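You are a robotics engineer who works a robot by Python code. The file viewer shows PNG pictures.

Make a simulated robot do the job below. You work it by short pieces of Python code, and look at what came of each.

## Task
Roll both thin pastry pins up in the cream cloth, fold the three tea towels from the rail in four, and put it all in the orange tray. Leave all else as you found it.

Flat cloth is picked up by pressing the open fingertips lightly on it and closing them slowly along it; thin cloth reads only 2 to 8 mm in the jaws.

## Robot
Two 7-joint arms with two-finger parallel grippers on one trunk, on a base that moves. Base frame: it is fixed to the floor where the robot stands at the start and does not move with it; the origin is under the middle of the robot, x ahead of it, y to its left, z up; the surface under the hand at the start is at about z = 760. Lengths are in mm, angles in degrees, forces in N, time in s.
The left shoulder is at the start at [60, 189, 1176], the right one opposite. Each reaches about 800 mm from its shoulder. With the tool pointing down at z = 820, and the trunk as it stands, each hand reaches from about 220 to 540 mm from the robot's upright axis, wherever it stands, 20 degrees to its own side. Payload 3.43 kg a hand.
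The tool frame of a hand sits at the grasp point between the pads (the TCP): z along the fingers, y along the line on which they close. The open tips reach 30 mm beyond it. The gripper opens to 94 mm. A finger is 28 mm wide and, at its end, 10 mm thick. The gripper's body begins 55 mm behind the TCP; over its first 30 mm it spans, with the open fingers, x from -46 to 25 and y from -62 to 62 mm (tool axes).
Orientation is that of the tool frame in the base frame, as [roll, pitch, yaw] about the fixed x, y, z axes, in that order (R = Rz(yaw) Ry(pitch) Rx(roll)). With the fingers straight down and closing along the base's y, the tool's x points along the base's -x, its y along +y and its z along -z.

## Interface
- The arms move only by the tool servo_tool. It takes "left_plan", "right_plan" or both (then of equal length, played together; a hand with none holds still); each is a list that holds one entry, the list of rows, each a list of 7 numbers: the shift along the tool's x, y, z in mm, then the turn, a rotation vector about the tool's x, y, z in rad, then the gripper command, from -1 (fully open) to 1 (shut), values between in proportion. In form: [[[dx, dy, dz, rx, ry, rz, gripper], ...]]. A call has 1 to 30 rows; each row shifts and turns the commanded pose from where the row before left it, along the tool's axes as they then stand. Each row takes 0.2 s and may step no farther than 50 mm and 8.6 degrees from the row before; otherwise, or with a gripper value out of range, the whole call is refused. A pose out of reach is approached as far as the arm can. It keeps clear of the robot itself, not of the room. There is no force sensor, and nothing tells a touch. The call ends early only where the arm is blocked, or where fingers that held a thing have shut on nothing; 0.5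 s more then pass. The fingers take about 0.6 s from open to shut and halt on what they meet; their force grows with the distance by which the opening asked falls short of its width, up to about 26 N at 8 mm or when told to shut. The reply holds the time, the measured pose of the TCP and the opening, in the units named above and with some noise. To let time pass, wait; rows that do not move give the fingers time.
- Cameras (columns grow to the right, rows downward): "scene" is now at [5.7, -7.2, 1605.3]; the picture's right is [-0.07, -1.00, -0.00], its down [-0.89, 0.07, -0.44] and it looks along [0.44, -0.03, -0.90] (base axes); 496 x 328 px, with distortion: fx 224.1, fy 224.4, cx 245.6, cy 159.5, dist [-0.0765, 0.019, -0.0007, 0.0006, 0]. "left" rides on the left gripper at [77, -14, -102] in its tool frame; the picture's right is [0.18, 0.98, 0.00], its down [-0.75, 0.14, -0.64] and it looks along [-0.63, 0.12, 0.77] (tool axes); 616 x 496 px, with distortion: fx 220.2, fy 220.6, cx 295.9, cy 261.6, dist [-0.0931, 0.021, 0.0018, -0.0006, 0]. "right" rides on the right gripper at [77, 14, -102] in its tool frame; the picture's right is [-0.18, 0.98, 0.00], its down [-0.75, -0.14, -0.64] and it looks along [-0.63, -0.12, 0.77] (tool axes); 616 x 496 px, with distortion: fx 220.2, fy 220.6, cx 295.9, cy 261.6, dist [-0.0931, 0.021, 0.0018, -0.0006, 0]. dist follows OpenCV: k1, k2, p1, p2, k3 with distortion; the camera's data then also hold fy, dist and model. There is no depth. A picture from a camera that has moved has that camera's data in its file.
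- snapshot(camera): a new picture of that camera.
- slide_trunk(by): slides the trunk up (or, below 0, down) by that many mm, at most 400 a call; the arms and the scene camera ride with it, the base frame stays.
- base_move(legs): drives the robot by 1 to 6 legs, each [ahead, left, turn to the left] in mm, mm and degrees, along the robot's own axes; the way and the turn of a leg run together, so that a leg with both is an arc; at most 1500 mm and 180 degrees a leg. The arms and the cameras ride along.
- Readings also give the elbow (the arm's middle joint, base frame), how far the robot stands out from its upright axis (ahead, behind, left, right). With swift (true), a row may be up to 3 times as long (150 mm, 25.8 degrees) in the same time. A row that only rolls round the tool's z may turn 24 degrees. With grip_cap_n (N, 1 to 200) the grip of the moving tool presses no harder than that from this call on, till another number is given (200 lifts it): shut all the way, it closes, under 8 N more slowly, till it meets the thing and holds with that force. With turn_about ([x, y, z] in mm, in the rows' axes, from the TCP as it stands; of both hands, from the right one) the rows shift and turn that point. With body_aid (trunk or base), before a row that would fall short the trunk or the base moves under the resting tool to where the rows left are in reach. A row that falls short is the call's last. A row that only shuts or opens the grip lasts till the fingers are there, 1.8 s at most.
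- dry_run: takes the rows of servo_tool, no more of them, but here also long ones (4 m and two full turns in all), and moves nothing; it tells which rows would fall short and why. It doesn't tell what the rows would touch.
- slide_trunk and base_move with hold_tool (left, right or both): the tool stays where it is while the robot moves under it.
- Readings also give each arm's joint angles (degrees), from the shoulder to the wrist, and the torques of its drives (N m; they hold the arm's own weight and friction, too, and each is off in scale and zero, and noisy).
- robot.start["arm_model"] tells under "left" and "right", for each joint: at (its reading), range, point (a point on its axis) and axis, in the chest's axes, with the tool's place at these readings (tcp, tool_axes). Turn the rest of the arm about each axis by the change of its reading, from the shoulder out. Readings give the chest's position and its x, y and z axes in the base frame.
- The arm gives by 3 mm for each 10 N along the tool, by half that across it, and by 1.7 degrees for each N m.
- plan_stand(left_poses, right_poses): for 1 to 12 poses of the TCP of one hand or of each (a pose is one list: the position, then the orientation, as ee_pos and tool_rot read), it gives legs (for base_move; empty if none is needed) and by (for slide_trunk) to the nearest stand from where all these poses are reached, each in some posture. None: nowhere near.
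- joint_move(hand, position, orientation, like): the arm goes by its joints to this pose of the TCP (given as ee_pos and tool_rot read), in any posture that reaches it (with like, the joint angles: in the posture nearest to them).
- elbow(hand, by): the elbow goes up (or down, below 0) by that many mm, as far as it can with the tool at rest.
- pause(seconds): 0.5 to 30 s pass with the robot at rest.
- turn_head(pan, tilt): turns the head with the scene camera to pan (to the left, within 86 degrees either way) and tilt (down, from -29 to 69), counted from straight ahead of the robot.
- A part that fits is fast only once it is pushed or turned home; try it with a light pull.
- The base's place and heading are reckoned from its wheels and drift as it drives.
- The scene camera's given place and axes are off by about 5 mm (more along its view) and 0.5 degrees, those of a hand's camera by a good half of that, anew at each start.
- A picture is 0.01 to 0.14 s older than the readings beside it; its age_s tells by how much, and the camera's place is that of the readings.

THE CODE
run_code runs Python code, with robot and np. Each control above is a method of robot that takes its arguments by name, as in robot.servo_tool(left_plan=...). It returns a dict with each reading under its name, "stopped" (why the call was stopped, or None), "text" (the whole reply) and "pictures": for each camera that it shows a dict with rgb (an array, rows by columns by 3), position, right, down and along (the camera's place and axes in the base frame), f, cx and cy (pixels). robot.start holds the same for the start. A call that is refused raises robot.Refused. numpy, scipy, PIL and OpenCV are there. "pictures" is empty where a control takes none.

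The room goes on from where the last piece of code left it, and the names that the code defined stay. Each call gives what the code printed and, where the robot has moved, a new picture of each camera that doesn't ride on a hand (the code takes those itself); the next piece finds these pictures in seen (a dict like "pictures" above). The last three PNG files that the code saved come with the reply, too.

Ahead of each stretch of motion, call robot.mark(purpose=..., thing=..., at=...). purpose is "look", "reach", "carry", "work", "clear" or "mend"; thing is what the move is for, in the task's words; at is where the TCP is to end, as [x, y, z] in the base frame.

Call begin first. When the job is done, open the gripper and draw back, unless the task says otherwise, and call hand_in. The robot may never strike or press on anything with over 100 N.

Request:
begin()

```text
The code runs in /workdir/runs/start0.
t: 0.0
left_ee_pos: [411.9, 7.3, 975.5]
left_tool_rot: [179.6, -0.5, -179.9]
left_finger_gap: 94.0
left_joint angles: [-27.2, 30.7, 17.8, 99.4, -0.1, 32.7, 27.3]
left_joint torques: [0.21, -16.87, -12.84, -4.82, 0.19, -0.24, -0.14]
left_elbow: [258.1, 87.0, 1392.0]
right_ee_pos: [237.1, -501.4, 959.9]
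right_tool_rot: [-179.8, -0.3, 179.8]
right_finger_gap: 94.0
right_joint angles: [60.3, 24.5, 25.8, 104.5, -0.7, 25.2, -59.4]
right_joint torques: [-1.33, -12.98, -6.85, -2.48, 0.07, -0.12, 0.17]
right_elbow: [164.0, -371.2, 1396.2]
trunk travel left (down, up): [-748.0, 242.0]
robot x, y, heading: [-1.6, -1.0, 0.1]
stands out: [470.0, 230.0, 280.0, 560.0]
chest position: [1.4, -1.7, 1175.9]
chest axes: [[1.0, 0.0, -0.0012], [0.0, 1.0, 0.0015], [0.0012, -0.0015, 1.0]]
head pan, tilt: [-4.3, 63.5]
at 0 s; pictures: scene
```

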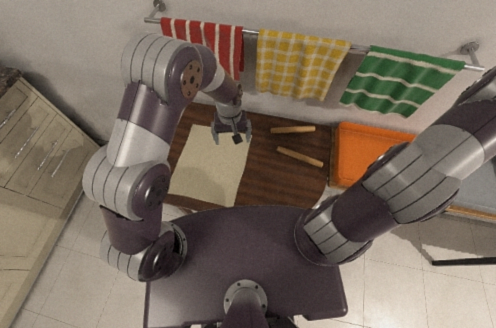

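```python
import numpy as np, cv2, json
from PIL import Image
print(robot.start.keys())
for k,v in robot.start.items():
    if k not in('pictures','text'): print(k, v)
def save(p,name,scale=2):
    im=Image.fromarray(np.asarray(p['rgb']).astype(np.uint8))
    im=im.resize((int(im.width*scale),int(im.height*scale)),Image.LANCZOS); im.save(name)
P={}
for c in ['scene','left','right']:
    r=robot.snapshot(camera=c)
    p=r['pictures'][c]; P[c+'0']=p
    print({k:v for k,v in p.items() if k!='rgb'})
    save(p,c+'0.png',3 if c=='scene' else 2)
```

```text
dict_keys(['stopped', 'text', 't', 'left_ee_pos', 'left_tool_rot', 'left_finger_gap', 'left_joint angles', 'left_joint torques', 'left_elbow', 'right_ee_pos', 'right_tool_rot', 'right_finger_gap', 'right_joint angles', 'right_joint torques', 'right_elbow', 'trunk travel left (down, up)', 'robot x, y, heading', 'stands out', 'chest position', 'chest axes', 'head pan, tilt', 'pictures', 'arm_model'])
stopped None
t 0.0
left_ee_pos [411.9, 7.3, 975.5]
left_tool_rot [179.6, -0.5, -179.9]
left_finger_gap 94.0
left_joint angles [-27.2, 30.7, 17.8, 99.4, -0.1, 32.7, 27.3]
left_joint torques [0.21, -16.87, -12.84, -4.82, 0.19, -0.24, -0.14]
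left_elbow [258.1, 87.0, 1392.0]
right_ee_pos [237.1, -501.4, 959.9]
right_tool_rot [-179.8, -0.3, 179.8]
right_finger_gap 94.0
right_joint angles [60.3, 24.5, 25.8, 104.5, -0.7, 25.2, -59.4]
right_joint torques [-1.33, -12.98, -6.85, -2.48, 0.07, -0.12, 0.17]
right_elbow [164.0, -371.2, 1396.2]
trunk travel left (down, up) [-748.0, 242.0]
robot x, y, heading [-1.6, -1.0, 0.1]
stands out [470.0, 230.0, 280.0, 560.0]
chest position [1.4, -1.7, 1175.9]
chest axes [[1.0, 0.0, -0.0012], [0.0, 1.0, 0.0015], [0.0012, -0.0015, 1.0]]
head pan, tilt [-4.3, 63.5]
arm_model {'left': {'at': [-27.16, 30.7, 17.8, 99.38, -0.07, 32.65, 27.33], 'range': [[-129.0, 129.0], [-18.0, 155.0], [-26.0, 95.0], [2.0, 147.0], [-164.0, 164.0], [-115.0, 55.0], [-172.0, 172.0]], 'point': [[58.8, 190.4, -99.8], [58.6, 190.6, 0.2], [130.6, 153.8, 136.8], [256.8, 89.2, 216.3], [323.9, 54.7, 161.6], [411.1, 9.8, 5.9], [410.6, 10.0, -64.1]], 'axis': [[-0.0012, 0.0015, 1.0], [0.4565, 0.8897, -0.0008], [0.4565, 0.8897, -0.0008], [0.4565, 0.8897, -0.0008], [-0.474, 0.244, 0.846], [0.4574, 0.8892, -0.0001], [0.0068, -0.0034, 1.0]], 'slides': [False, False, False, False, False, False, False], 'tcp': [409.7, 10.5, -199.1], 'tool_axes': [[-1.0, -0.0018, 0.0068], [-0.0018, 1.0, 0.0034], [-0.0068, 0.0034, -1.0]]}, 'right': {'at': [60.32, 24.46, 25.76, 104.46, -0.74, 25.19, -59.41], 'range': [[-129.0, 129.0], [-18.0, 155.0], [-26.0, 95.0], [2.0, 147.0], [-164.0, 164.0], [-115.0, 55.0], [-172.0, 172.0]], 'point': [[58.8, -187.2, -99.2], [58.6, -187.1, 0.8], [91.0, -244.0, 145.4], [162.3, -369.1, 220.6], [196.3, -428.6, 157.3], [235.4, -497.2, -8.8], [235.3, -497.6, -78.8]], 'axis': [[0.0012, -0.0015, -1.0], [0.8688, 0.4952, 0.0003], [0.8688, 0.4952, 0.0003], [0.8688, 0.4952, 0.0003], [0.2129, -0.3729, -0.9031], [0.8629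, 0.5053, -0.0053], [-0.0025, -0.0062, -1.0]], 'slides': [False, False, False, False, False, False, False], 'tcp': [234.9, -498.5, -213.8], 'tool_axes': [[-1.0, 0.0042, 0.0025], [0.0042, 1.0, -0.0062], [-0.0025, -0.0062, -1.0]]}}
{'position': array([   5.7,   -7.2, 1605.3]), 'right': array([-0.0742, -0.9972, -0.0014]), 'down': array([-0.8932,  0.0671, -0.4446]), 'along': array([ 0.4434, -0.0317, -0.8957]), 'f': 224.1, 'cx': 245.6, 'cy': 159.5, 'fy': 224.4, 'dist': array([-0.0765,  0.019 , -0.0007,  0.0006,  0.    ]), 'model': 'radial', 'age_s': 0.023}
{'position': array([ 336.1,   -8. , 1078.8]), 'right': array([-0.1859,  0.9825,  0.0073]), 'down': array([0.7587, 0.1388, 0.6366]), 'along': array([ 0.6245,  0.1239, -0.7712]), 'f': 220.2, 'cx': 295.9, 'cy': 261.6, 'fy': 220.6, 'dist': array([-0.0931,  0.021 ,  0.0018, -0.0006,  0.    ]), 'model': 'radial', 'age_s': 0.043}
{'position': array([ 161.5, -486.9, 1061.1]), 'right': array([ 0.1883,  0.9821, -0.0041]), 'down': array([ 0.7556, -0.1422,  0.6395]), 'along': array([ 0.6275, -0.1236, -0.7687]), 'f': 220.2, 'cx': 295.9, 'cy': 261.6, 'fy': 220.6, 'dist': array([-0.0931,  0.021 ,  0.0018, -0.0006,  0.    ]), 'model': 'radial', 'age_s': 0.042}
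at 0 s; pictures: scene0.png, left0.png, right0.png
```

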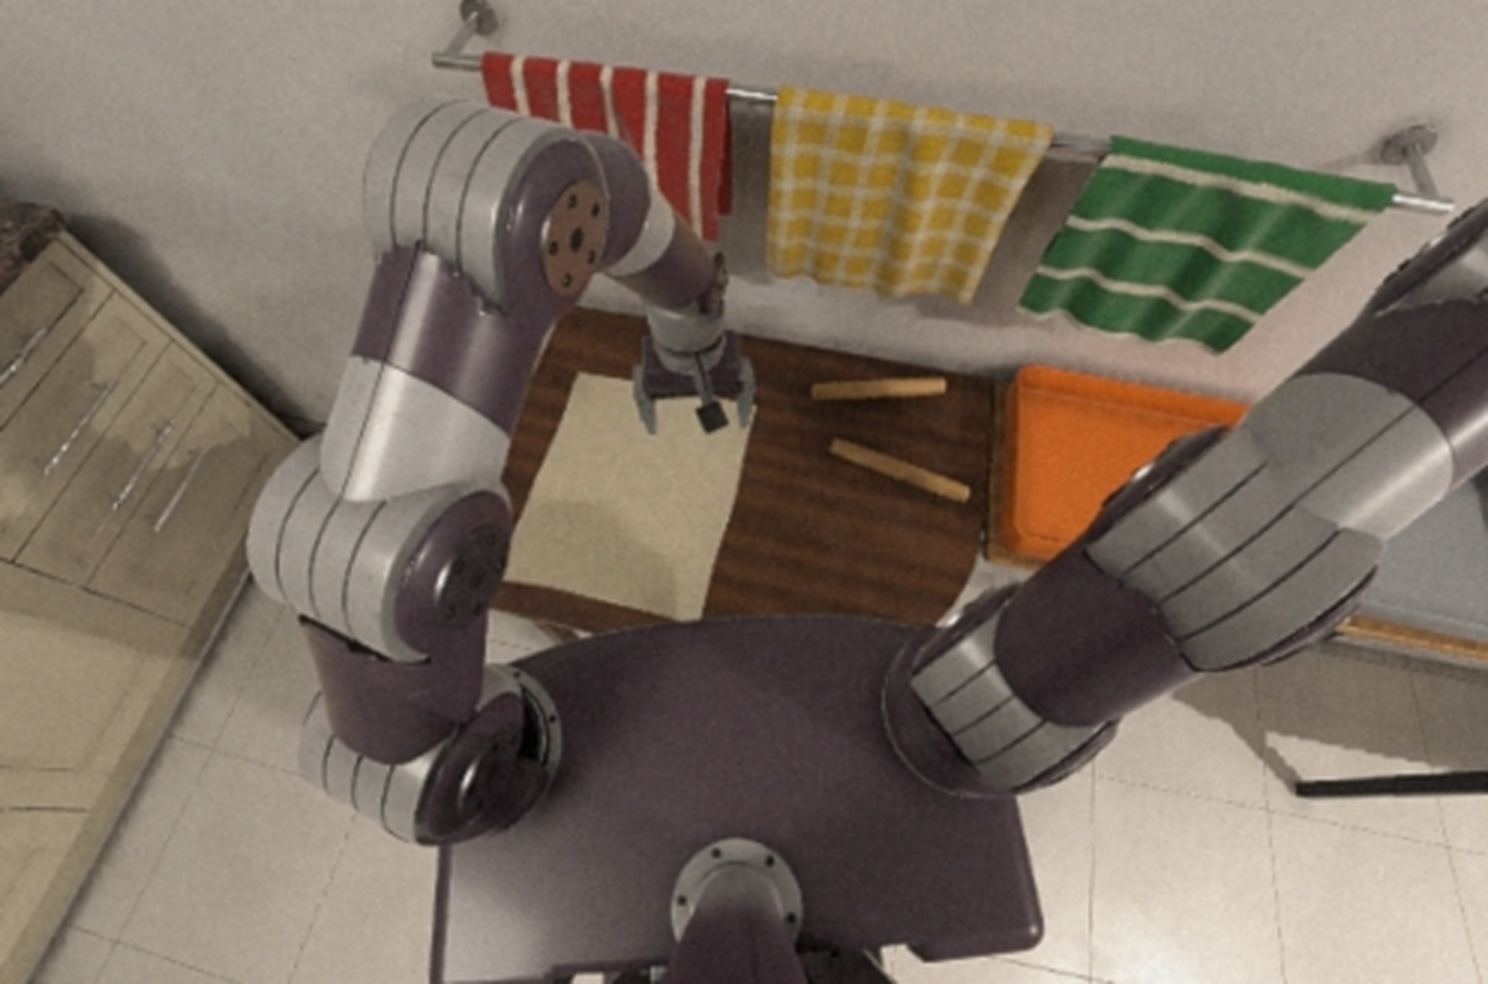

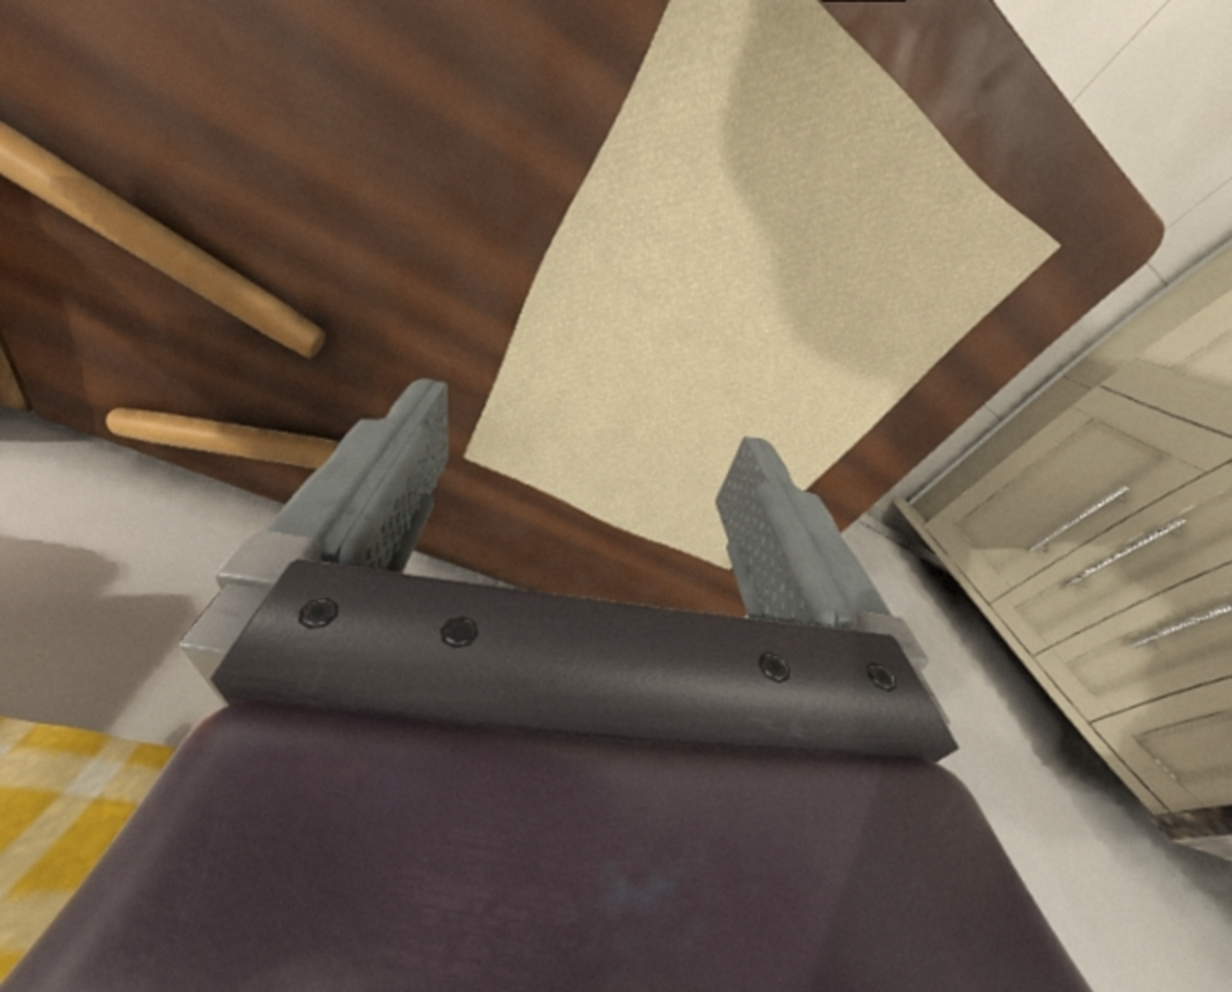

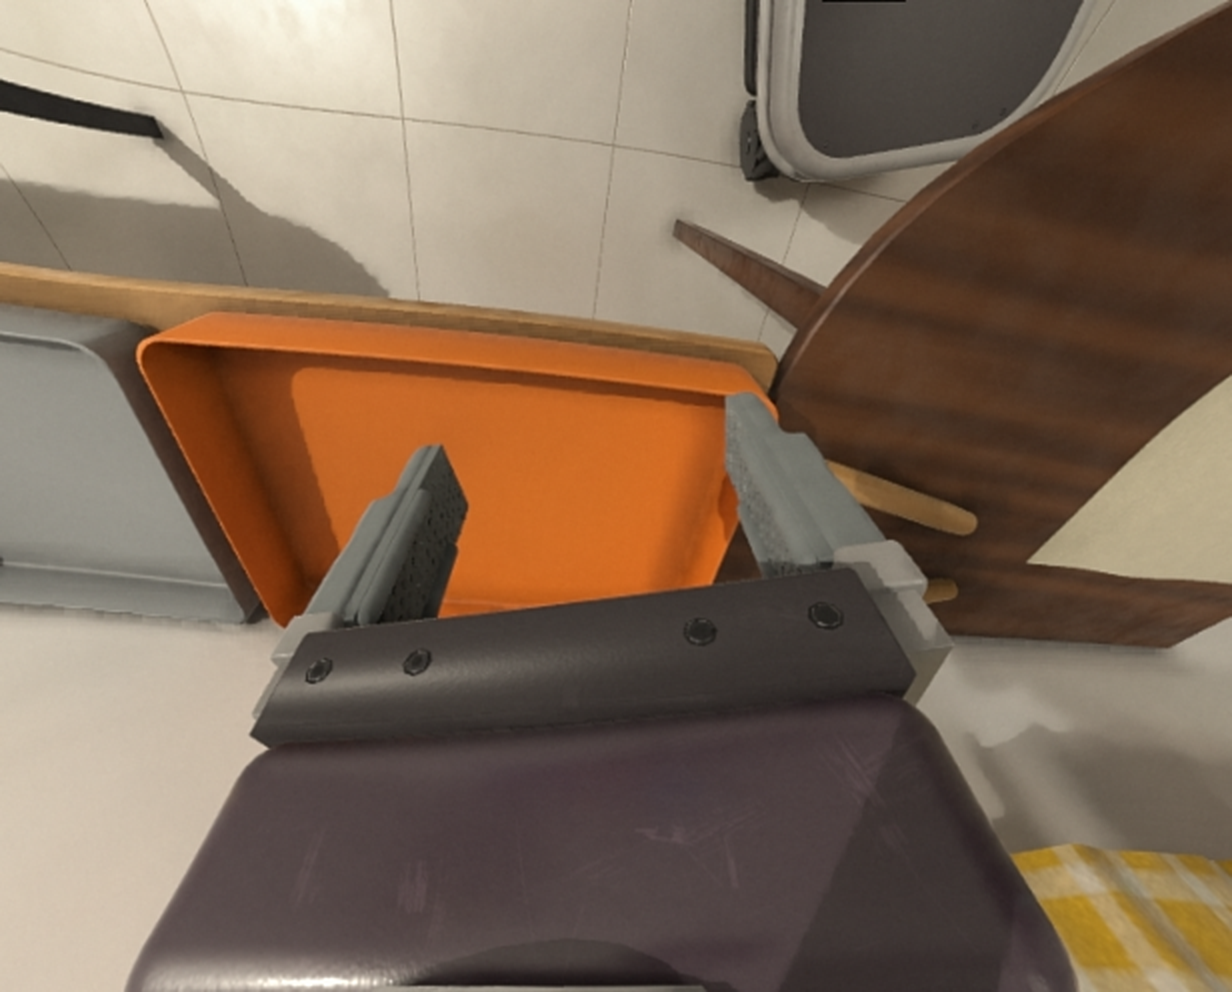

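```python
from scipy.spatial.transform import Rotation as Rot
def K(p): return np.array([[p['f'],0,p['cx']],[0,p['fy'],p['cy']],[0,0,1.]])
def Rc(p): return np.array([p['right'],p['down'],p['along']],float).T
def ray(p,u,v):
    n=cv2.undistortPointsIter(np.array([[[u,v]]],float),K(p),np.array(p['dist'],float),None,None,(3,100,1e-9))[0,0]
    d=Rc(p)@np.array([n[0],n[1],1]); return np.array(p['position'],float),d/np.linalg.norm(d)
def onz(p,u,v,z):
    o,d=ray(p,u,v); return o+d*(z-o[2])/d[2]
def proj(p,X):
    X=np.atleast_2d(np.array(X,float)); c=(X-np.array(p['position']))@Rc(p)
    x=c[:,0]/c[:,2];y=c[:,1]/c[:,2];r2=x*x+y*y;k1,k2,p1,p2,k3=p['dist']
    g=1+k1*r2+k2*r2*r2+k3*r2**3
    xd=x*g+2*p1*x*y+p2*(r2+2*x*x); yd=y*g+p1*(r2+2*y*y)+2*p2*x*y
    o=np.stack([p['f']*xd+p['cx'],p['fy']*yd+p['cy']],1); o[(c[:,2]<=0)|(r2>6)]=-1e4
    return o
def tri(*obs):
    A=np.zeros((3,3));b=np.zeros(3);L=[]
    for p,u,v in obs:
        o,d=ray(p,u,v);M=np.eye(3)-np.outer(d,d);A+=M;b+=M@o;L.append((o,M))
    X=np.linalg.solve(A,b); return X.round(1),[round(float(np.linalg.norm(M@(X-o))),1) for o,M in L]
def S(u,v,s): return ((u+.5)/s-.5,(v+.5)/s-.5)
def ortho(p,z,xr=(100,750),yr=(-900,450),s=1.0,name=None,grid=50):
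    xs=np.arange(xr[1],xr[0],-1/s);ys=np.arange(yr[1],yr[0],-1/s)
    Y,X=np.meshgrid(ys,xs);uv=proj(p,np.stack([X.ravel(),Y.ravel(),np.full(X.size,z)],1)).astype(np.float32)
    im=cv2.remap(np.asarray(p['rgb']).astype(np.uint8),uv[:,0].reshape(X.shape),uv[:,1].reshape(X.shape),cv2.INTER_CUBIC)
    if grid:
        ov=im.copy()
        for x in range(int(np.ceil(xr[0]/grid)*grid),xr[1]+1,grid):
            r=int(round((xr[1]-x)*s));cv2.line(ov,(0,r),(im.shape[1],r),(0,255,255),1)
        for y in range(int(np.ceil(yr[0]/grid)*grid),yr[1]+1,grid):
            c=int(round((yr[1]-y)*s));cv2.line(ov,(c,0),(c,im.shape[0]),(0,255,255),1)
        im=cv2.addWeighted(im,.75,ov,.25,0)
        for x in range(int(np.ceil(xr[0]/grid)*grid),xr[1]+1,grid):
            r=int(round((xr[1]-x)*s));cv2.putText(im,str(x),(2,r-2),0,.4,(0,255,255),1)
        for y in range(int(np.ceil(yr[0]/grid)*grid),yr[1]+1,grid):
            c=int(round((yr[1]-y)*s));cv2.putText(im,str(y),(c+2,12),0,.4,(0,255,255),1)
    if name: Image.fromarray(im).save(name)
    return im
s0,l0,r0=P['scene0'],P['left0'],P['right0']
print('cloth far right',tri((s0,*S(756,405,3)),(l0,*S(465,458,2)),(r0,*S(1027,563,2))))
print('cloth far right LR',tri((l0,*S(465,458,2)),(r0,*S(1027,563,2))))
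print('pin near left end',tri((s0,*S(834,446,3)),(l0,*S(318,343,2)),(r0,*S(975,523,2))))
print('pin far right end',tri((s0,*S(945,385,3)),(l0,*S(108,421,2))))
print('pin far left end',tri((s0,*S(812,392,3)),(r0,*S(955,589,2))))
print('cloth far left',tri((s0,*S(577,374,3)),(l0,*S(735,570,2))))
print('cloth near left',tri((s0,*S(500,581,3)),(l0,*S(1061,245,2))))
ortho(s0,760,name='o1.png');ortho(l0,760,name='o2.png');ortho(r0,760,name='o3.png');
```

```text
cloth far right (array([557.7, -77.9, 742.8]), [3.5, 3.2, 4.5])
cloth far right LR (array([557.1, -80.2, 744.4]), [3.4, 3.4])
pin near left end (array([ 465.5, -181.7,  763. ]), [2.9, 3.6, 3.6])
pin far right end (array([ 541.9, -352.6,  784.2]), [2.0, 2.0])
pin far left end (array([ 569.4, -162.1,  755.5]), [4.1, 4.1])
cloth far left (array([613. , 191.4, 775.1]), [1.5, 1.5])
cloth near left (array([298.3, 286. , 774.7]), [5.6, 5.6])
at 0 s; pictures: o1.png, o2.png, o3.png
```

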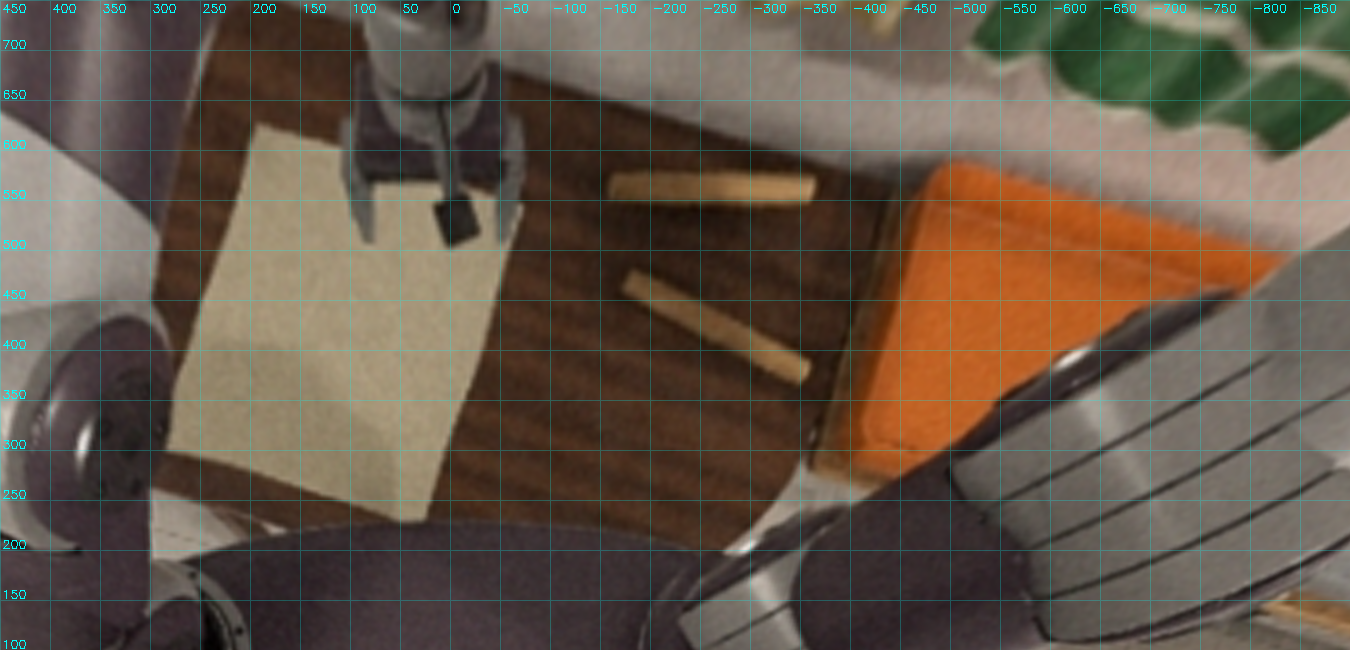

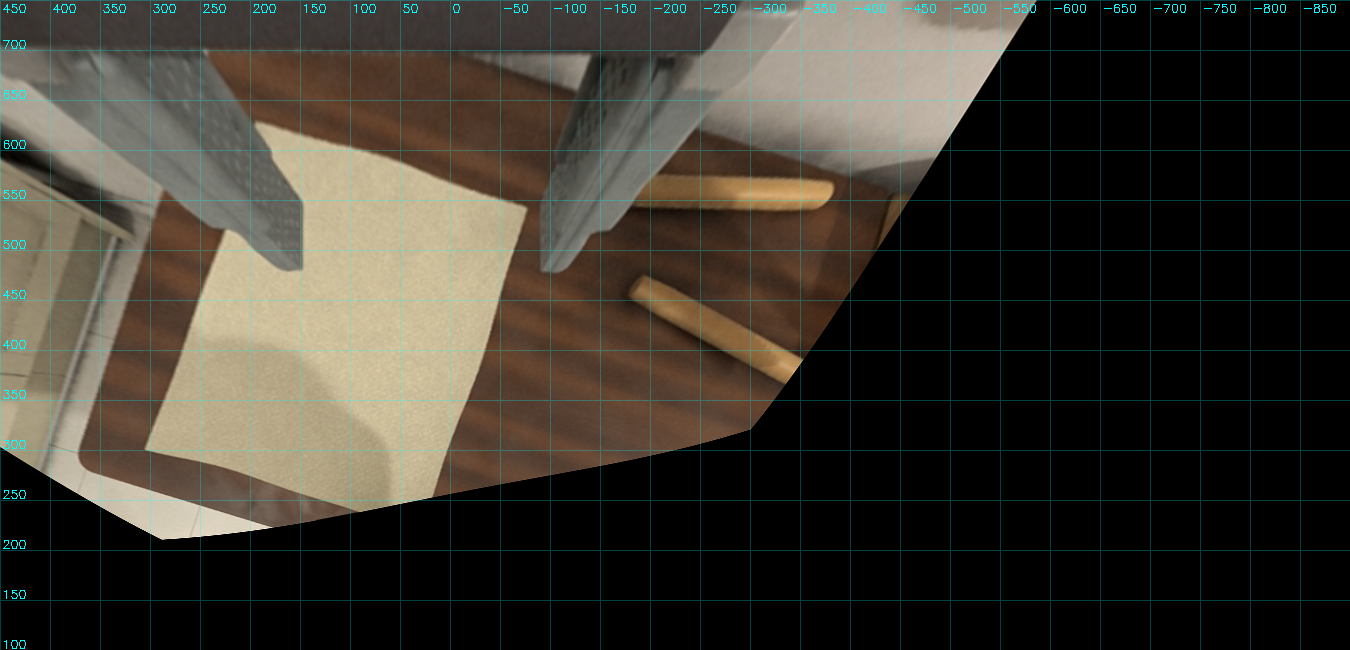

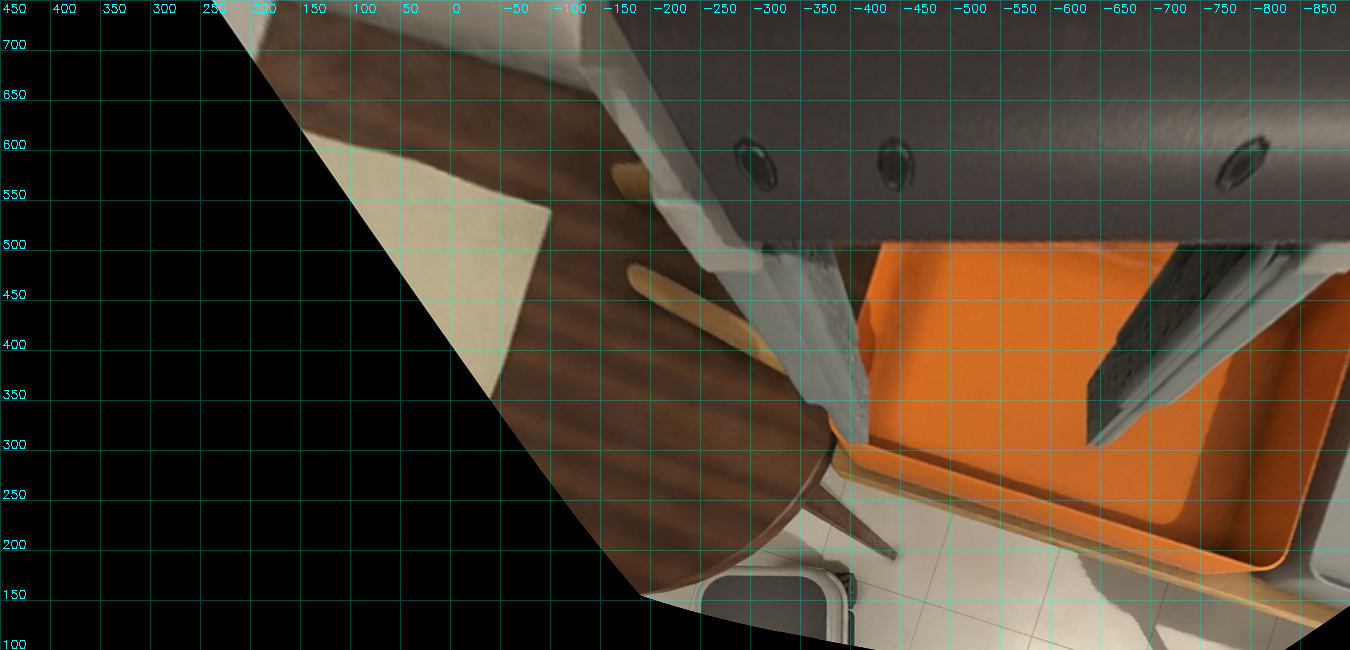

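```python
TH=np.radians(-16.5)
RT=np.array([[np.cos(TH),-np.sin(TH),0],[np.sin(TH),np.cos(TH),0],[0,0,1]])
def T(X): return (np.array(X,float)@RT)   # base->table
def B(U): return (np.array(U,float)@RT.T)
np.set_printoptions(suppress=True,precision=1,linewidth=160)
def onu(p,u,v,U):
    o,d=ray(p,u,v);o=T(o);d=T(d);return o+d*(U-o[0])/d[0]
print('wall floor', T(onz(s0,*S(312,437,3),0)), T(onz(l0,*S(862,515,2),0)),T(onz(l0,*S(905,545,2),0)))
for U in (680,700,720):
    a=onu(s0,*S(478,15,3),U);b=onu(s0,*S(1410,145,3),U);print(U,a,b)
    z=(a[2]+b[2])/2
    print('  rail',[T(onz(s0,*S(*q,3),z)) for q in [(435,60),(484,62),(728,92),(778,97),(1052,138),(1112,150),(1393,198),(1452,208)]])
print('table corners',[T(onz(l0,*S(*q,2),760)) for q in [(1000,5),(1140,195),(1150,262),(845,530),(100,437),(500,583)]])
print([T(onz(r0,*S(*q,2),760)) for q in [(1170,645),(950,638),(780,380),(850,270),(1000,125),(1225,8)]])
def crop(p,box,s,name):
    im=Image.fromarray(np.asarray(p['rgb']).astype(np.uint8)).crop(box); im=im.resize((im.width*s,im.height*s),Image.BICUBIC); im.save(name)
crop(s0,(130,0,496,135),4,'c1.png')
```

```text
wall floor [ 660.6 1378.     0. ] [ 682.3 1267.9    0. ] [ 702.4 1521.3    0. ]
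680 [ 680.   425.3 1210.5] [ 680.  -513.2 1211.4]
  rail [array([ 594.7,  435.5, 1210.9]), array([ 599.5,  383.7, 1210.9]), array([ 596.7,  132.8, 1210.9]), array([ 599.1,   85.1, 1210.9]), array([ 599.2, -170. , 1210.9]), array([ 596.3, -224.5, 1210.9]), array([ 597.7, -478.1, 1210.9]), array([ 597.5, -529.8, 1210.9])]
700 [ 700.   438.1 1198.7] [ 700.  -528.3 1199.7]
  rail [array([ 612.2,  448.6, 1199.2]), array([ 617.2,  395.3, 1199.2]), array([ 614.2,  136.9, 1199.2]), array([ 616.7,   87.7, 1199.2]), array([ 616.8, -174.9, 1199.2]), array([ 613.8, -231. , 1199.2]), array([ 615.3, -492.2, 1199.2]), array([ 615. , -545.4, 1199.2])]
720 [ 720.   450.9 1187. ] [ 720.  -543.4 1188. ]
  rail [array([ 629.7,  461.8, 1187.5]), array([ 634.8,  406.9, 1187.5]), array([ 631.7,  141. , 1187.5]), array([ 634.3,   90.4, 1187.5]), array([ 634.4, -179.8, 1187.5]), array([ 631.3, -237.6, 1187.5]), array([ 632.8, -506.2, 1187.5]), array([ 632.6, -561. , 1187.5])]
table corners [array([162.5, 238.4, 760. ]), array([164.9, 393.4, 760. ]), array([178.1, 443.6, 760. ]), array([451.8, 435.9, 760. ]), array([ 662.6, -215.8,  760. ]), array([673.9, 160.2, 760. ])]
[array([668. , 377.4, 760. ]), array([677.6,  55.6, 760. ]), array([ 396.1, -277.3,  760. ]), array([ 320.4, -257.3,  760. ]), array([ 241.6, -206.5,  760. ]), array([ 204.3, -137.9,  760. ])]
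at 0 s; pictures: c1.png
```

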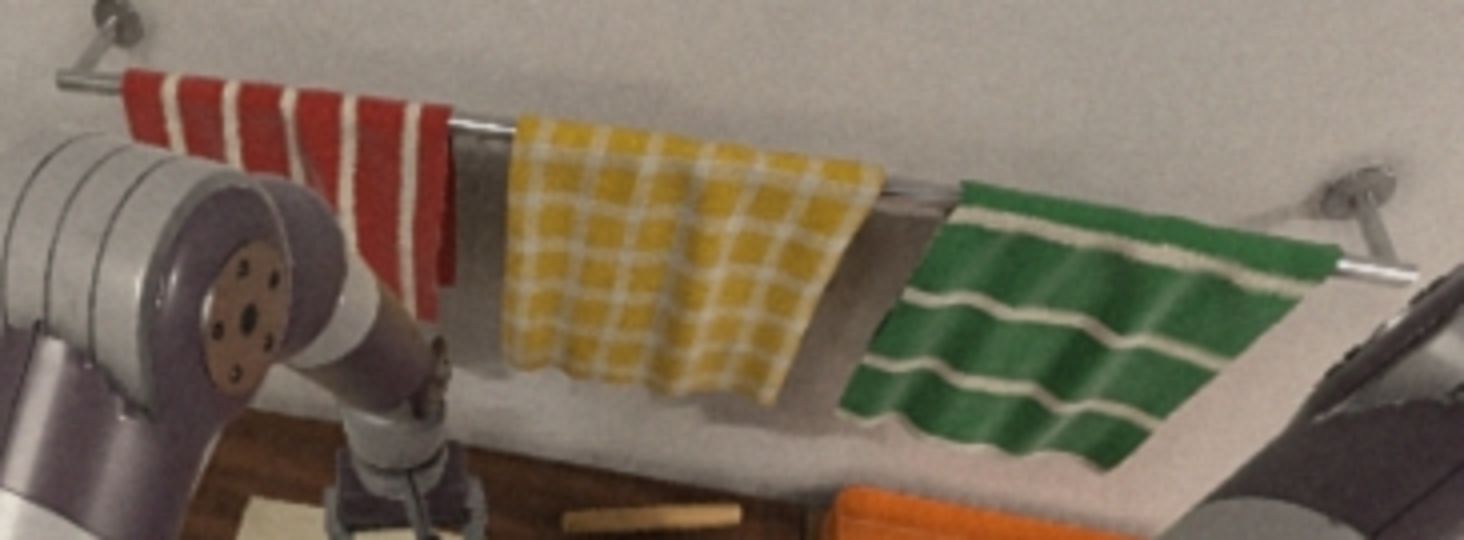

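```python
def C(u,v,box,s): return (box[0]+(u+.5)/s-.5, box[1]+(v+.5)/s-.5)
bx=(130,0)
for n,q,U in [('red front R',(436,322),590),('red back R',(455,285),608),('yel L',(505,368),590),('yel R',(775,403),590),('gr L',(838,412),590),('gr R',(1107,471),590)]:
    print(n,onu(s0,*C(*q,bx,4),U))
print('yellow low from L',onu(l0,*S(0,718,2),590),onu(l0,*S(170,748,2),590),'from R',onu(r0,*S(1070,846,2),590),onu(r0,*S(1230,857,2),590))
for z in (760,790,820):
    print(z,'tray',[T(onz(r0,*S(*q,2),z)) for q in [(140,350),(770,405),(280,625),(715,585)]],[T(onz(s0,*S(*q,3),z)) for q in [(1022,366),(1245,405),(1003,550)]])
print('cloth',[T(onz(l0,*S(*q,2),760)) for q in [(465,458),(735,570),(1061,245),(670,2),(820,2)]],T(onz(s0,*S(702,618,3),760)))
print('pins',[T(onz(s0,*S(*q,3),772)) for q in [(834,446),(968,495),(812,392),(945,385)]])
print('pins L',[T(onz(l0,*S(*q,2),772)) for q in [(318,343),(108,421)]])
a=onz(l0,*S(150,215,2),772);b=onz(l0,*S(128,252,2),772);print(np.linalg.norm(a-b))
crop(l0,(0,40,260,260),5,'c1.png')
crop(s0,(240,100,496,260),5,'c2.png')
```

```text
red front R [ 590.   147.3 1025.1]
red back R [ 608.   133.8 1053.5]
yel L [590.   83.4 981.8]
yel R [ 590.  -160.3  995.3]
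gr L [ 590.  -215.3  997.9]
gr R [ 590.  -460.3  986.4]
yellow low from L [590. -57. 999.] [590.    5.2 999.3] from R [590.  -74.7 994.1] [590.   34.3 993.4]
760 tray [array([ 412.7, -738.1,  760. ]), array([ 415.6, -278.1,  760. ]), array([ 732.5, -746.5,  760. ]), array([ 610.1, -265.9,  760. ])] [array([ 702.9, -305.4,  760. ]), array([ 708.2, -654.8,  760. ]), array([ 389.1, -287.2,  760. ])]
790 tray [array([ 400.8, -706.5,  790. ]), array([ 403.4, -292.3,  790. ]), array([ 688.7, -714. ,  790. ]), array([ 578.5, -281.3,  790. ])] [array([ 678.2, -294.7,  790. ]), array([ 683.4, -631.8,  790. ]), array([ 375.6, -277.2,  790. ])]
820 tray [array([ 388.9, -674.9,  820. ]), array([ 391.2, -306.6,  820. ]), array([ 644.9, -681.6,  820. ]), array([ 546.9, -296.8,  820. ])] [array([ 653.5, -284.1,  820. ]), array([ 658.5, -608.7,  820. ]), array([ 362. , -267.2,  820. ])]
cloth [array([542.2,  82. , 760. ]), array([545.7, 371.6, 760. ]), array([201.3, 378.6, 760. ]), array([238.,  90., 760.]), array([202.5, 156.8, 760. ])] [214.6  87.8 760. ]
pins [array([492.1, -38.7, 772. ]), array([ 455.1, -231.7,  772. ]), array([575.9,   6.8, 772. ]), array([ 631.4, -186.5,  772. ])]
pins L [array([489.7, -39.8, 772. ]), array([ 629.2, -195. ,  772. ])]
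32.698277253045866
at 0 s; pictures: c1.png, c2.png
```

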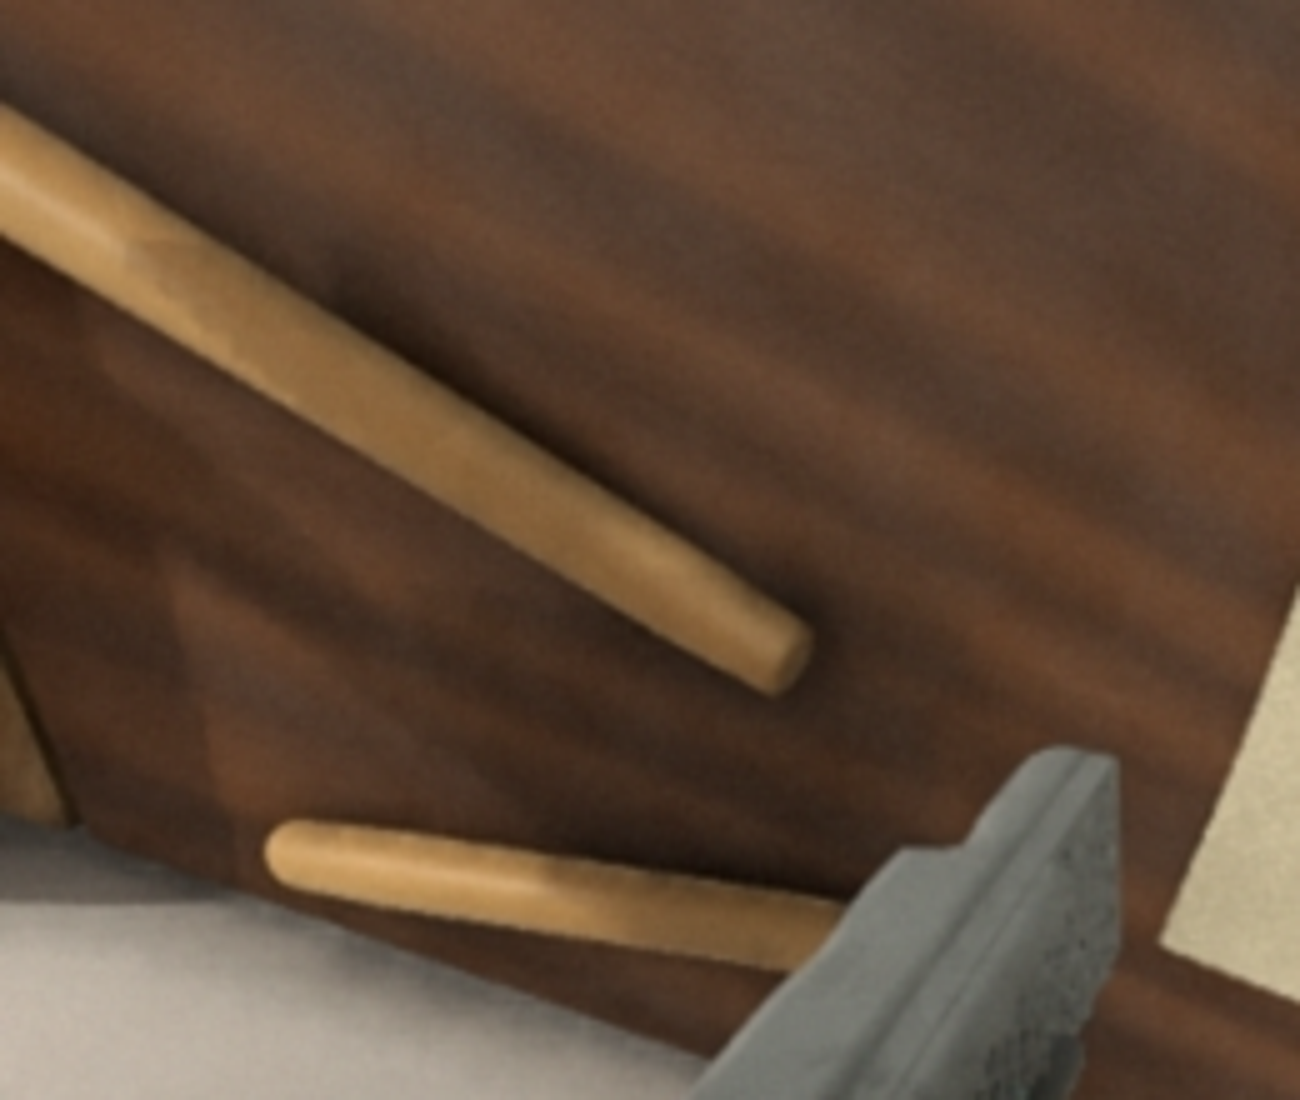

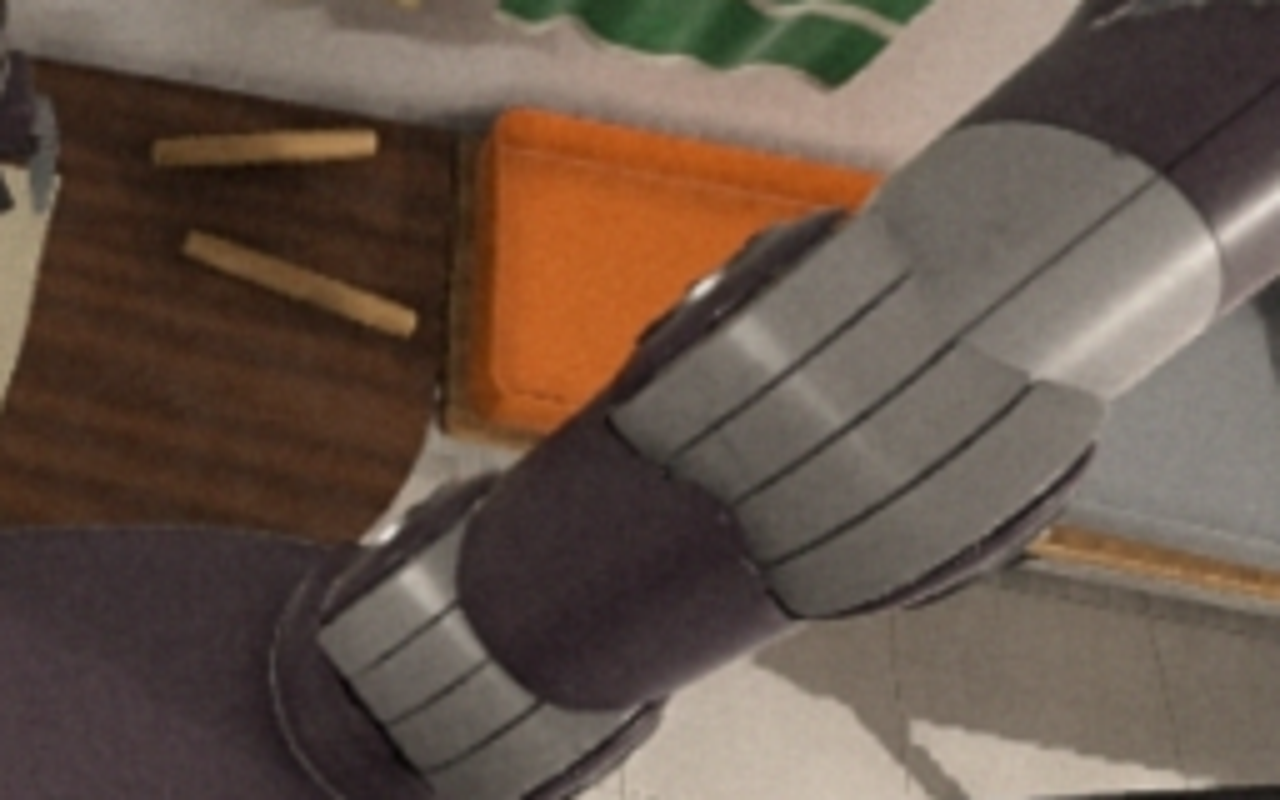

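```python
print('leg foot',T(onz(r0,*S(678,225,2),0)))
for z in (0,150,250,350):
    print(z,[onz(r0,*S(*q,2),z) for q in [(745,60),(745,170),(820,180),(940,160)]])
crop(s0,(140,190,230,250),12,'c1.png')
crop(l0,(330,0,616,300),4,'c2.png')
print([m for m in dir(robot) if not m.startswith('_')])
r=robot.dry_run(left_plan=[[[0,0,10,0,0,0,-1]]]);print(r)
```

```text
leg foot [ 355.6 -241.1    0. ]
0 [array([  34.1, -192.6,    0. ]), array([ 198. , -193.5,    0. ]), array([237.2, -44. ,   0. ]), array([238.2, 191.6,   0. ])]
150 [array([  52.1, -234.2,  150. ]), array([ 192.9, -234.9,  150. ]), array([ 226.5, -106.6,  150. ]), array([227.4,  95.7, 150. ])]
250 [array([  64.1, -262. ,  250. ]), array([ 189.4, -262.6,  250. ]), array([ 219.4, -148.3,  250. ]), array([220.2,  31.7, 250. ])]
350 [array([  76.1, -289.7,  350. ]), array([ 186. , -290.3,  350. ]), array([ 212.2, -190.1,  350. ]), array([212.9, -32.2, 350. ])]
['Refused', 'start']
{'stopped': None, 'text': 'every row is in reach', 'every row is in reach': '', 'pictures': {}}
at 0 s; pictures: scene, c1.png, c2.png
```

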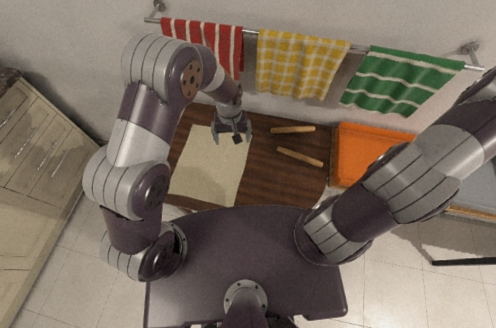

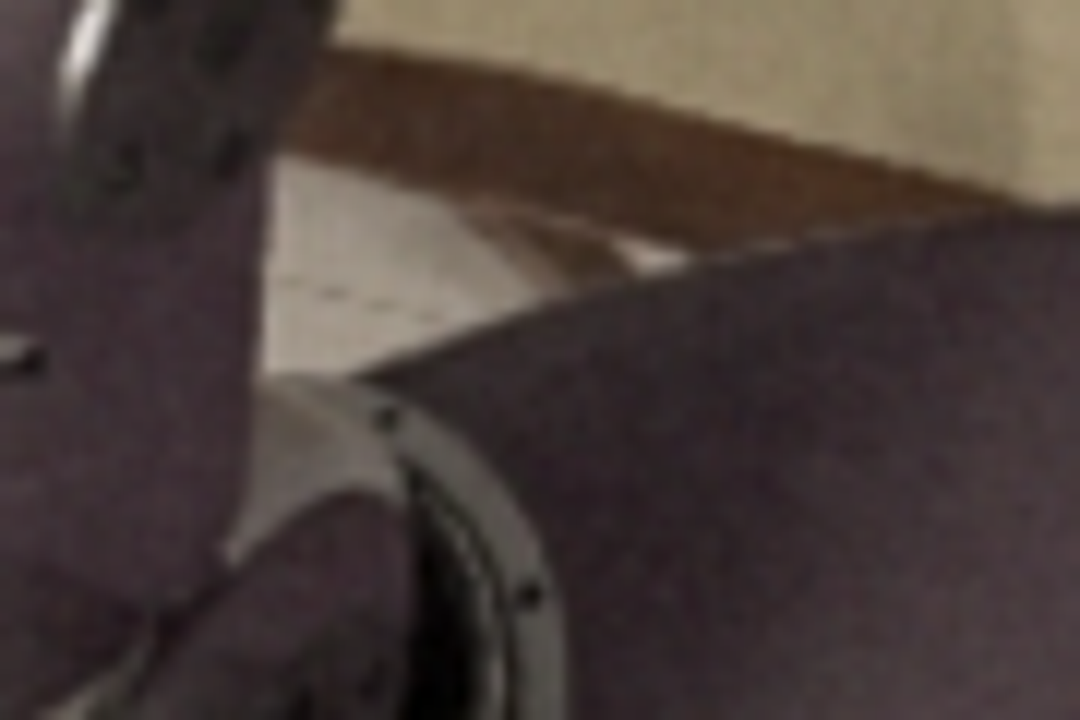

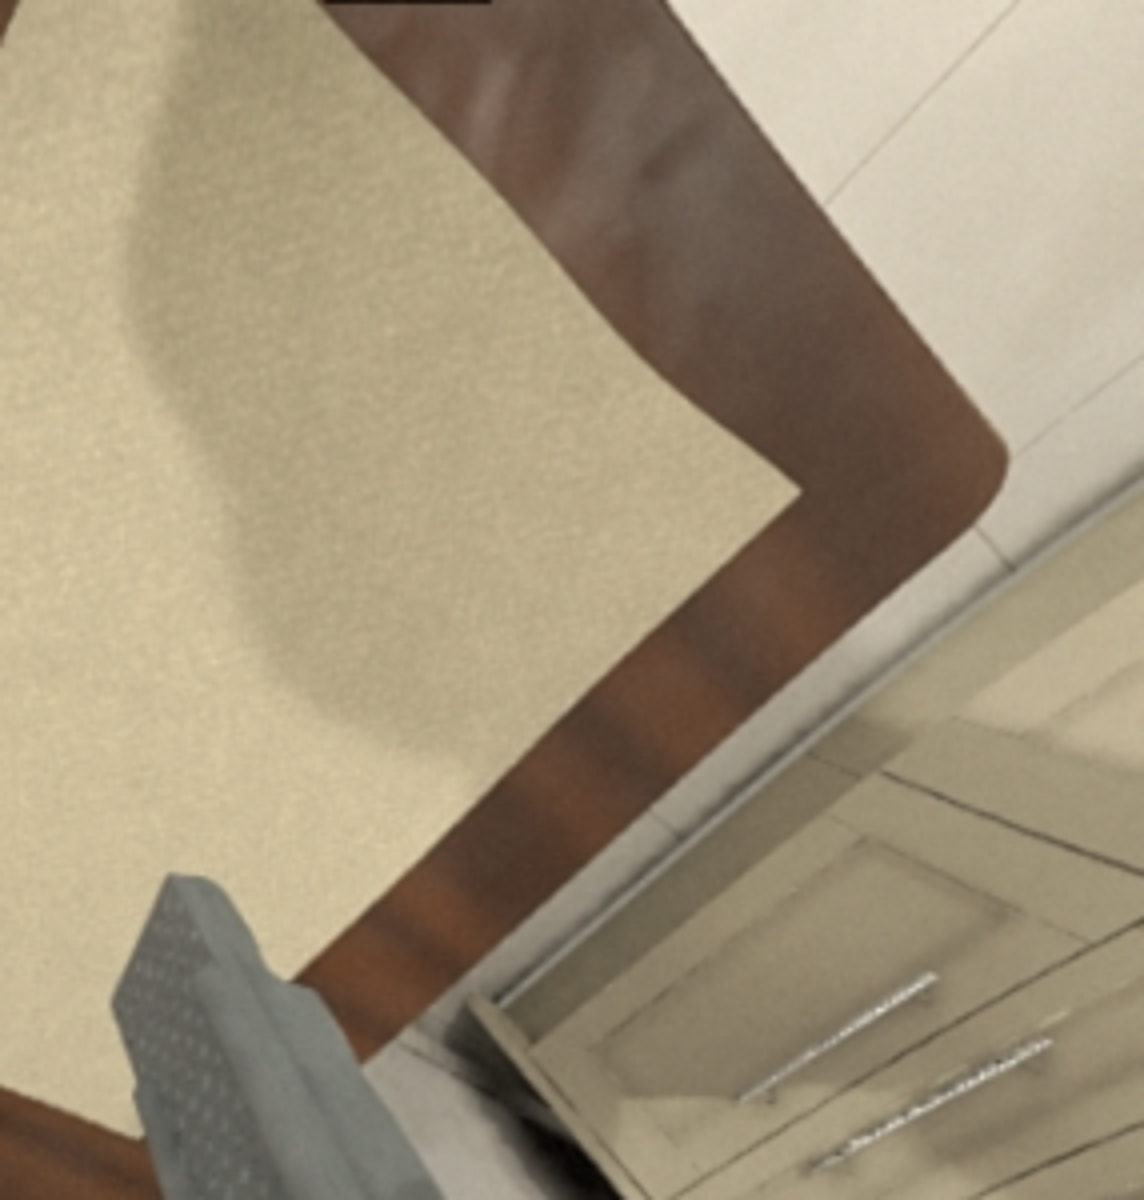

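```python
from scipy.interpolate import PchipInterpolator
from scipy.spatial.transform import Slerp
ST=dict(robot.start)
CMD={}
def meas(h,r=None):
    r=r or ST
    return T(r[h+'_ee_pos']), RT.T@Rot.from_euler('xyz',r[h+'_tool_rot'],degrees=True).as_matrix()
def sync(h,gap=None):
    p,R=meas(h); CMD[h]=[p,R,CMD[h][2] if gap is None else gap]
sync('left',94);sync('right',94)
def upd(r):
    for k,v in r.items():
        if k not in('pictures',): ST[k]=v
def rot(ax,deg): 
    a={'u':[1,0,0],'v':[0,1,0],'z':[0,0,1]}[ax] if isinstance(ax,str) else ax
    a=np.array(a,float);return Rot.from_rotvec(a/np.linalg.norm(a)*np.radians(deg)).as_matrix()
def down(xdeg):  # fingers down, tool x (camera side) at heading xdeg in table axes
    c,s=np.cos(np.radians(xdeg)),np.sin(np.radians(xdeg));x=np.array([c,s,0]);z=np.array([0,0,-1.]);return np.array([x,np.cross(z,x),z]).T
def tcp(tip,R): return np.array(tip,float)-30*R[:,2]
def curve(h,wps,start=None):
    W=[start or CMD[h]]
    for w in wps:
        w=list(w)+[None]*(3-len(w))
        W.append([np.array(w[0],float) if w[0] is not None else W[-1][0], w[1] if w[1] is not None else W[-1][1], w[2] if w[2] is not None else W[-1][2]])
    d=[max(np.linalg.norm(b[0]-a[0]),np.degrees(Rot.from_matrix(a[1].T@b[1]).magnitude())*5.2,abs(b[2]-a[2])*.5,1e-3) for a,b in zip(W,W[1:])]
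    return W,np.array(d)
def sample(W,d,n,ease=True):
    s=np.r_[0,np.cumsum(d)]
    if ease and n>3:
        w=np.minimum(1,np.minimum(np.arange(n)+1,n-np.arange(n))/2.2)
    else: w=np.ones(n)
    t=np.clip(np.cumsum(w)/w.sum()*s[-1],0,s[-1])
    Pp=PchipInterpolator(s,np.array([w[0] for w in W]))(t)
    Rr=Slerp(s,Rot.from_matrix(np.array([w[1] for w in W])))(t).as_matrix()
    G=np.interp(t,s,[w[2] for w in W])
    return [[a,b,c] for a,b,c in zip(Pp,Rr,G)]
def rows_of(start,seq):
    out=[];p,R=start[0],start[1]
    for q,Q,g in seq:
        out.append([float(x) for x in np.r_[R.T@(q-p),Rot.from_matrix(R.T@Q).as_rotvec(),np.clip(1-2*g/94,-1,1)]]);p,R=q,Q
    return out
def okrows(rw): 
    a=np.array(rw);return np.linalg.norm(a[:,:3],axis=1).max()<49.5 and np.degrees(np.linalg.norm(a[:,3:6],axis=1)).max()<8.5
def make(left=None,right=None,step=40,n=None,ease=True):
    cs={h:curve(h,w) for h,w in(('left',left),('right',right)) if w}
    if len(cs)==2 and len(left)==len(right):
        dd=np.maximum(cs['left'][1],cs['right'][1]);cs={h:(cs[h][0],dd) for h in cs}
    if n is None:
        L=max(c[1].sum() for c in cs.values());n=max(1,int(np.ceil(L/step)));n+=1 if (ease and n>2) else 0
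    while True:
        seq={h:sample(*c,n,ease) for h,c in cs.items()}
        if all(okrows(rows_of(CMD[h],seq[h])) for h in seq): return seq
        n+=1
def status():
    for h in('left','right'):
        p,R=meas(h);print(h,'tcp',p,'err',p-CMD[h][0],'aerr %.1f'%np.degrees(Rot.from_matrix(R.T@CMD[h][1]).magnitude()),'gap',ST[h+'_finger_gap'],'q',ST[h+'_joint angles'])
    print('t',ST['t'],'base',T(list(ST['robot x, y, heading'][:2])+[0])[:2],ST['robot x, y, heading'][2],'chest z',ST['chest position'][2])
def play(seq,quiet=False,**kw):
    n=len(next(iter(seq.values())))
    for i in range(0,n,30):
        a={h+'_plan':[rows_of(CMD[h],seq[h][i:i+30])] for h in seq}
        r=robot.servo_tool(**a,**kw);upd(r)
        for h in seq: CMD[h]=list(seq[h][i:i+30][-1])
        if r['stopped']:
            print('STOPPED',r['stopped']);print(r['text']);status();raise RuntimeError('stopped')
    extra=[l for l in r['text'].split('\n') if ':' not in l or l.split(':')[0] not in robot.start]
    if extra: print(extra)
    if not quiet: status()
    return r
def dry(seq):
    n=len(next(iter(seq.values())));k=int(np.ceil(n/30))
    a={h+'_plan':[rows_of(CMD[h],seq[h][::-1][::k][::-1])] for h in seq}
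    t=robot.dry_run(**a)['text'];print(n,'rows:',t);return t
def go(left=None,right=None,step=40,n=None,ease=True,quiet=False,**kw):
    return play(make(left,right,step,n,ease),quiet,**kw)
def mark(purpose,thing,at): robot.mark(purpose=purpose,thing=thing,at=[float(x) for x in B(at).round(0)])
def snap(c,name=None,scale=None,key=None):
    r=robot.snapshot(camera=c);p=r['pictures'][c]
    if key: P[key]=p
    if name: save(p,name,scale or (3 if c=='scene' else 2))
    return p
def orthoT(p,z,ur=(150,700),vr=(-300,460),s=1.5,name=None,grid=50):
    q=dict(p)
    for k in('position','right','down','along'): q[k]=T(p[k])
    return ortho(q,z,ur,vr,s,name,grid)
def oz(p,u,v,z,s=2): return T(onz(p,*S(u,v,s),z))
def pj(p,U,s=2): return (proj(p,B(U))+.5)*s-.5

pinB=np.array([603,-92.,773]);dB=np.array([.264,-.964,0]);hB=np.degrees(np.arctan2(dB[1],dB[0]))
RB=rot(dB,12)@down(hB); RB=RB@rot('v',15)
print(RB.round(2),'wrist',pinB-225*RB[:,2])
np.set_printoptions(precision=2)
print(RB,meas('right'),meas('left'))
```

```text
[[ 0.2 -0.9  0.3]
 [-0.9 -0.3 -0.2]
 [ 0.2 -0.2 -0.9]] wrist [544.  -47.8 985.6]
[[ 0.2  -0.94  0.26]
 [-0.95 -0.26 -0.2 ]
 [ 0.25 -0.21 -0.94]] (array([ 369.74, -413.41,  959.9 ]), array([[-0.96, -0.28, -0.  ],
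       [-0.28,  0.96, -0.  ],
       [ 0.01, -0.  , -1.  ]])) (array([392.86, 123.99, 975.5 ]), array([[-0.96, -0.29, -0.01],
       [-0.29,  0.96,  0.  ],
       [ 0.01,  0.01, -1.  ]]))
at 0 s; pictures: none, as the robot has not moved
```

```python
pre=tcp(pinB-60*RB[:,2],RB)
seq=make(right=[((470,-210,915),Slerp([0,1],Rot.from_matrix([CMD['right'][1],RB]))(.65).as_matrix(),65),(pre,RB,50)])
t=dry(seq)
if 'every row' in t:
    mark('reach','far pastry pin',pre);play(seq)
    r1=snap('right','r.png',key='r1');orthoT(r1,773,(450,700),(-280,150),2.5,'o1.png')
```

```text
14 rows: every row is in reach
["right joints allow a turn about the tool's z of: [240.0, -140.0]"]
left tcp [392.76 124.68 975.8 ] err [-0.1  0.7  0.3] aerr 0.1 gap 94.0 q [-27.3, 30.6, 17.8, 99.5, -0.2, 32.7, 27.6]
right tcp [578.55 -74.03 859.2 ] err [-0.86  0.28  1.17] aerr 0.1 gap 51.0 q [-1.1, 45.8, 34.9, 72.0, -45.8, 22.0, -44.1]
t 3.9 base [-1.25 -1.41] 0.1 chest z 1176.0
at 4 s; pictures: scene, r.png, o1.png
```

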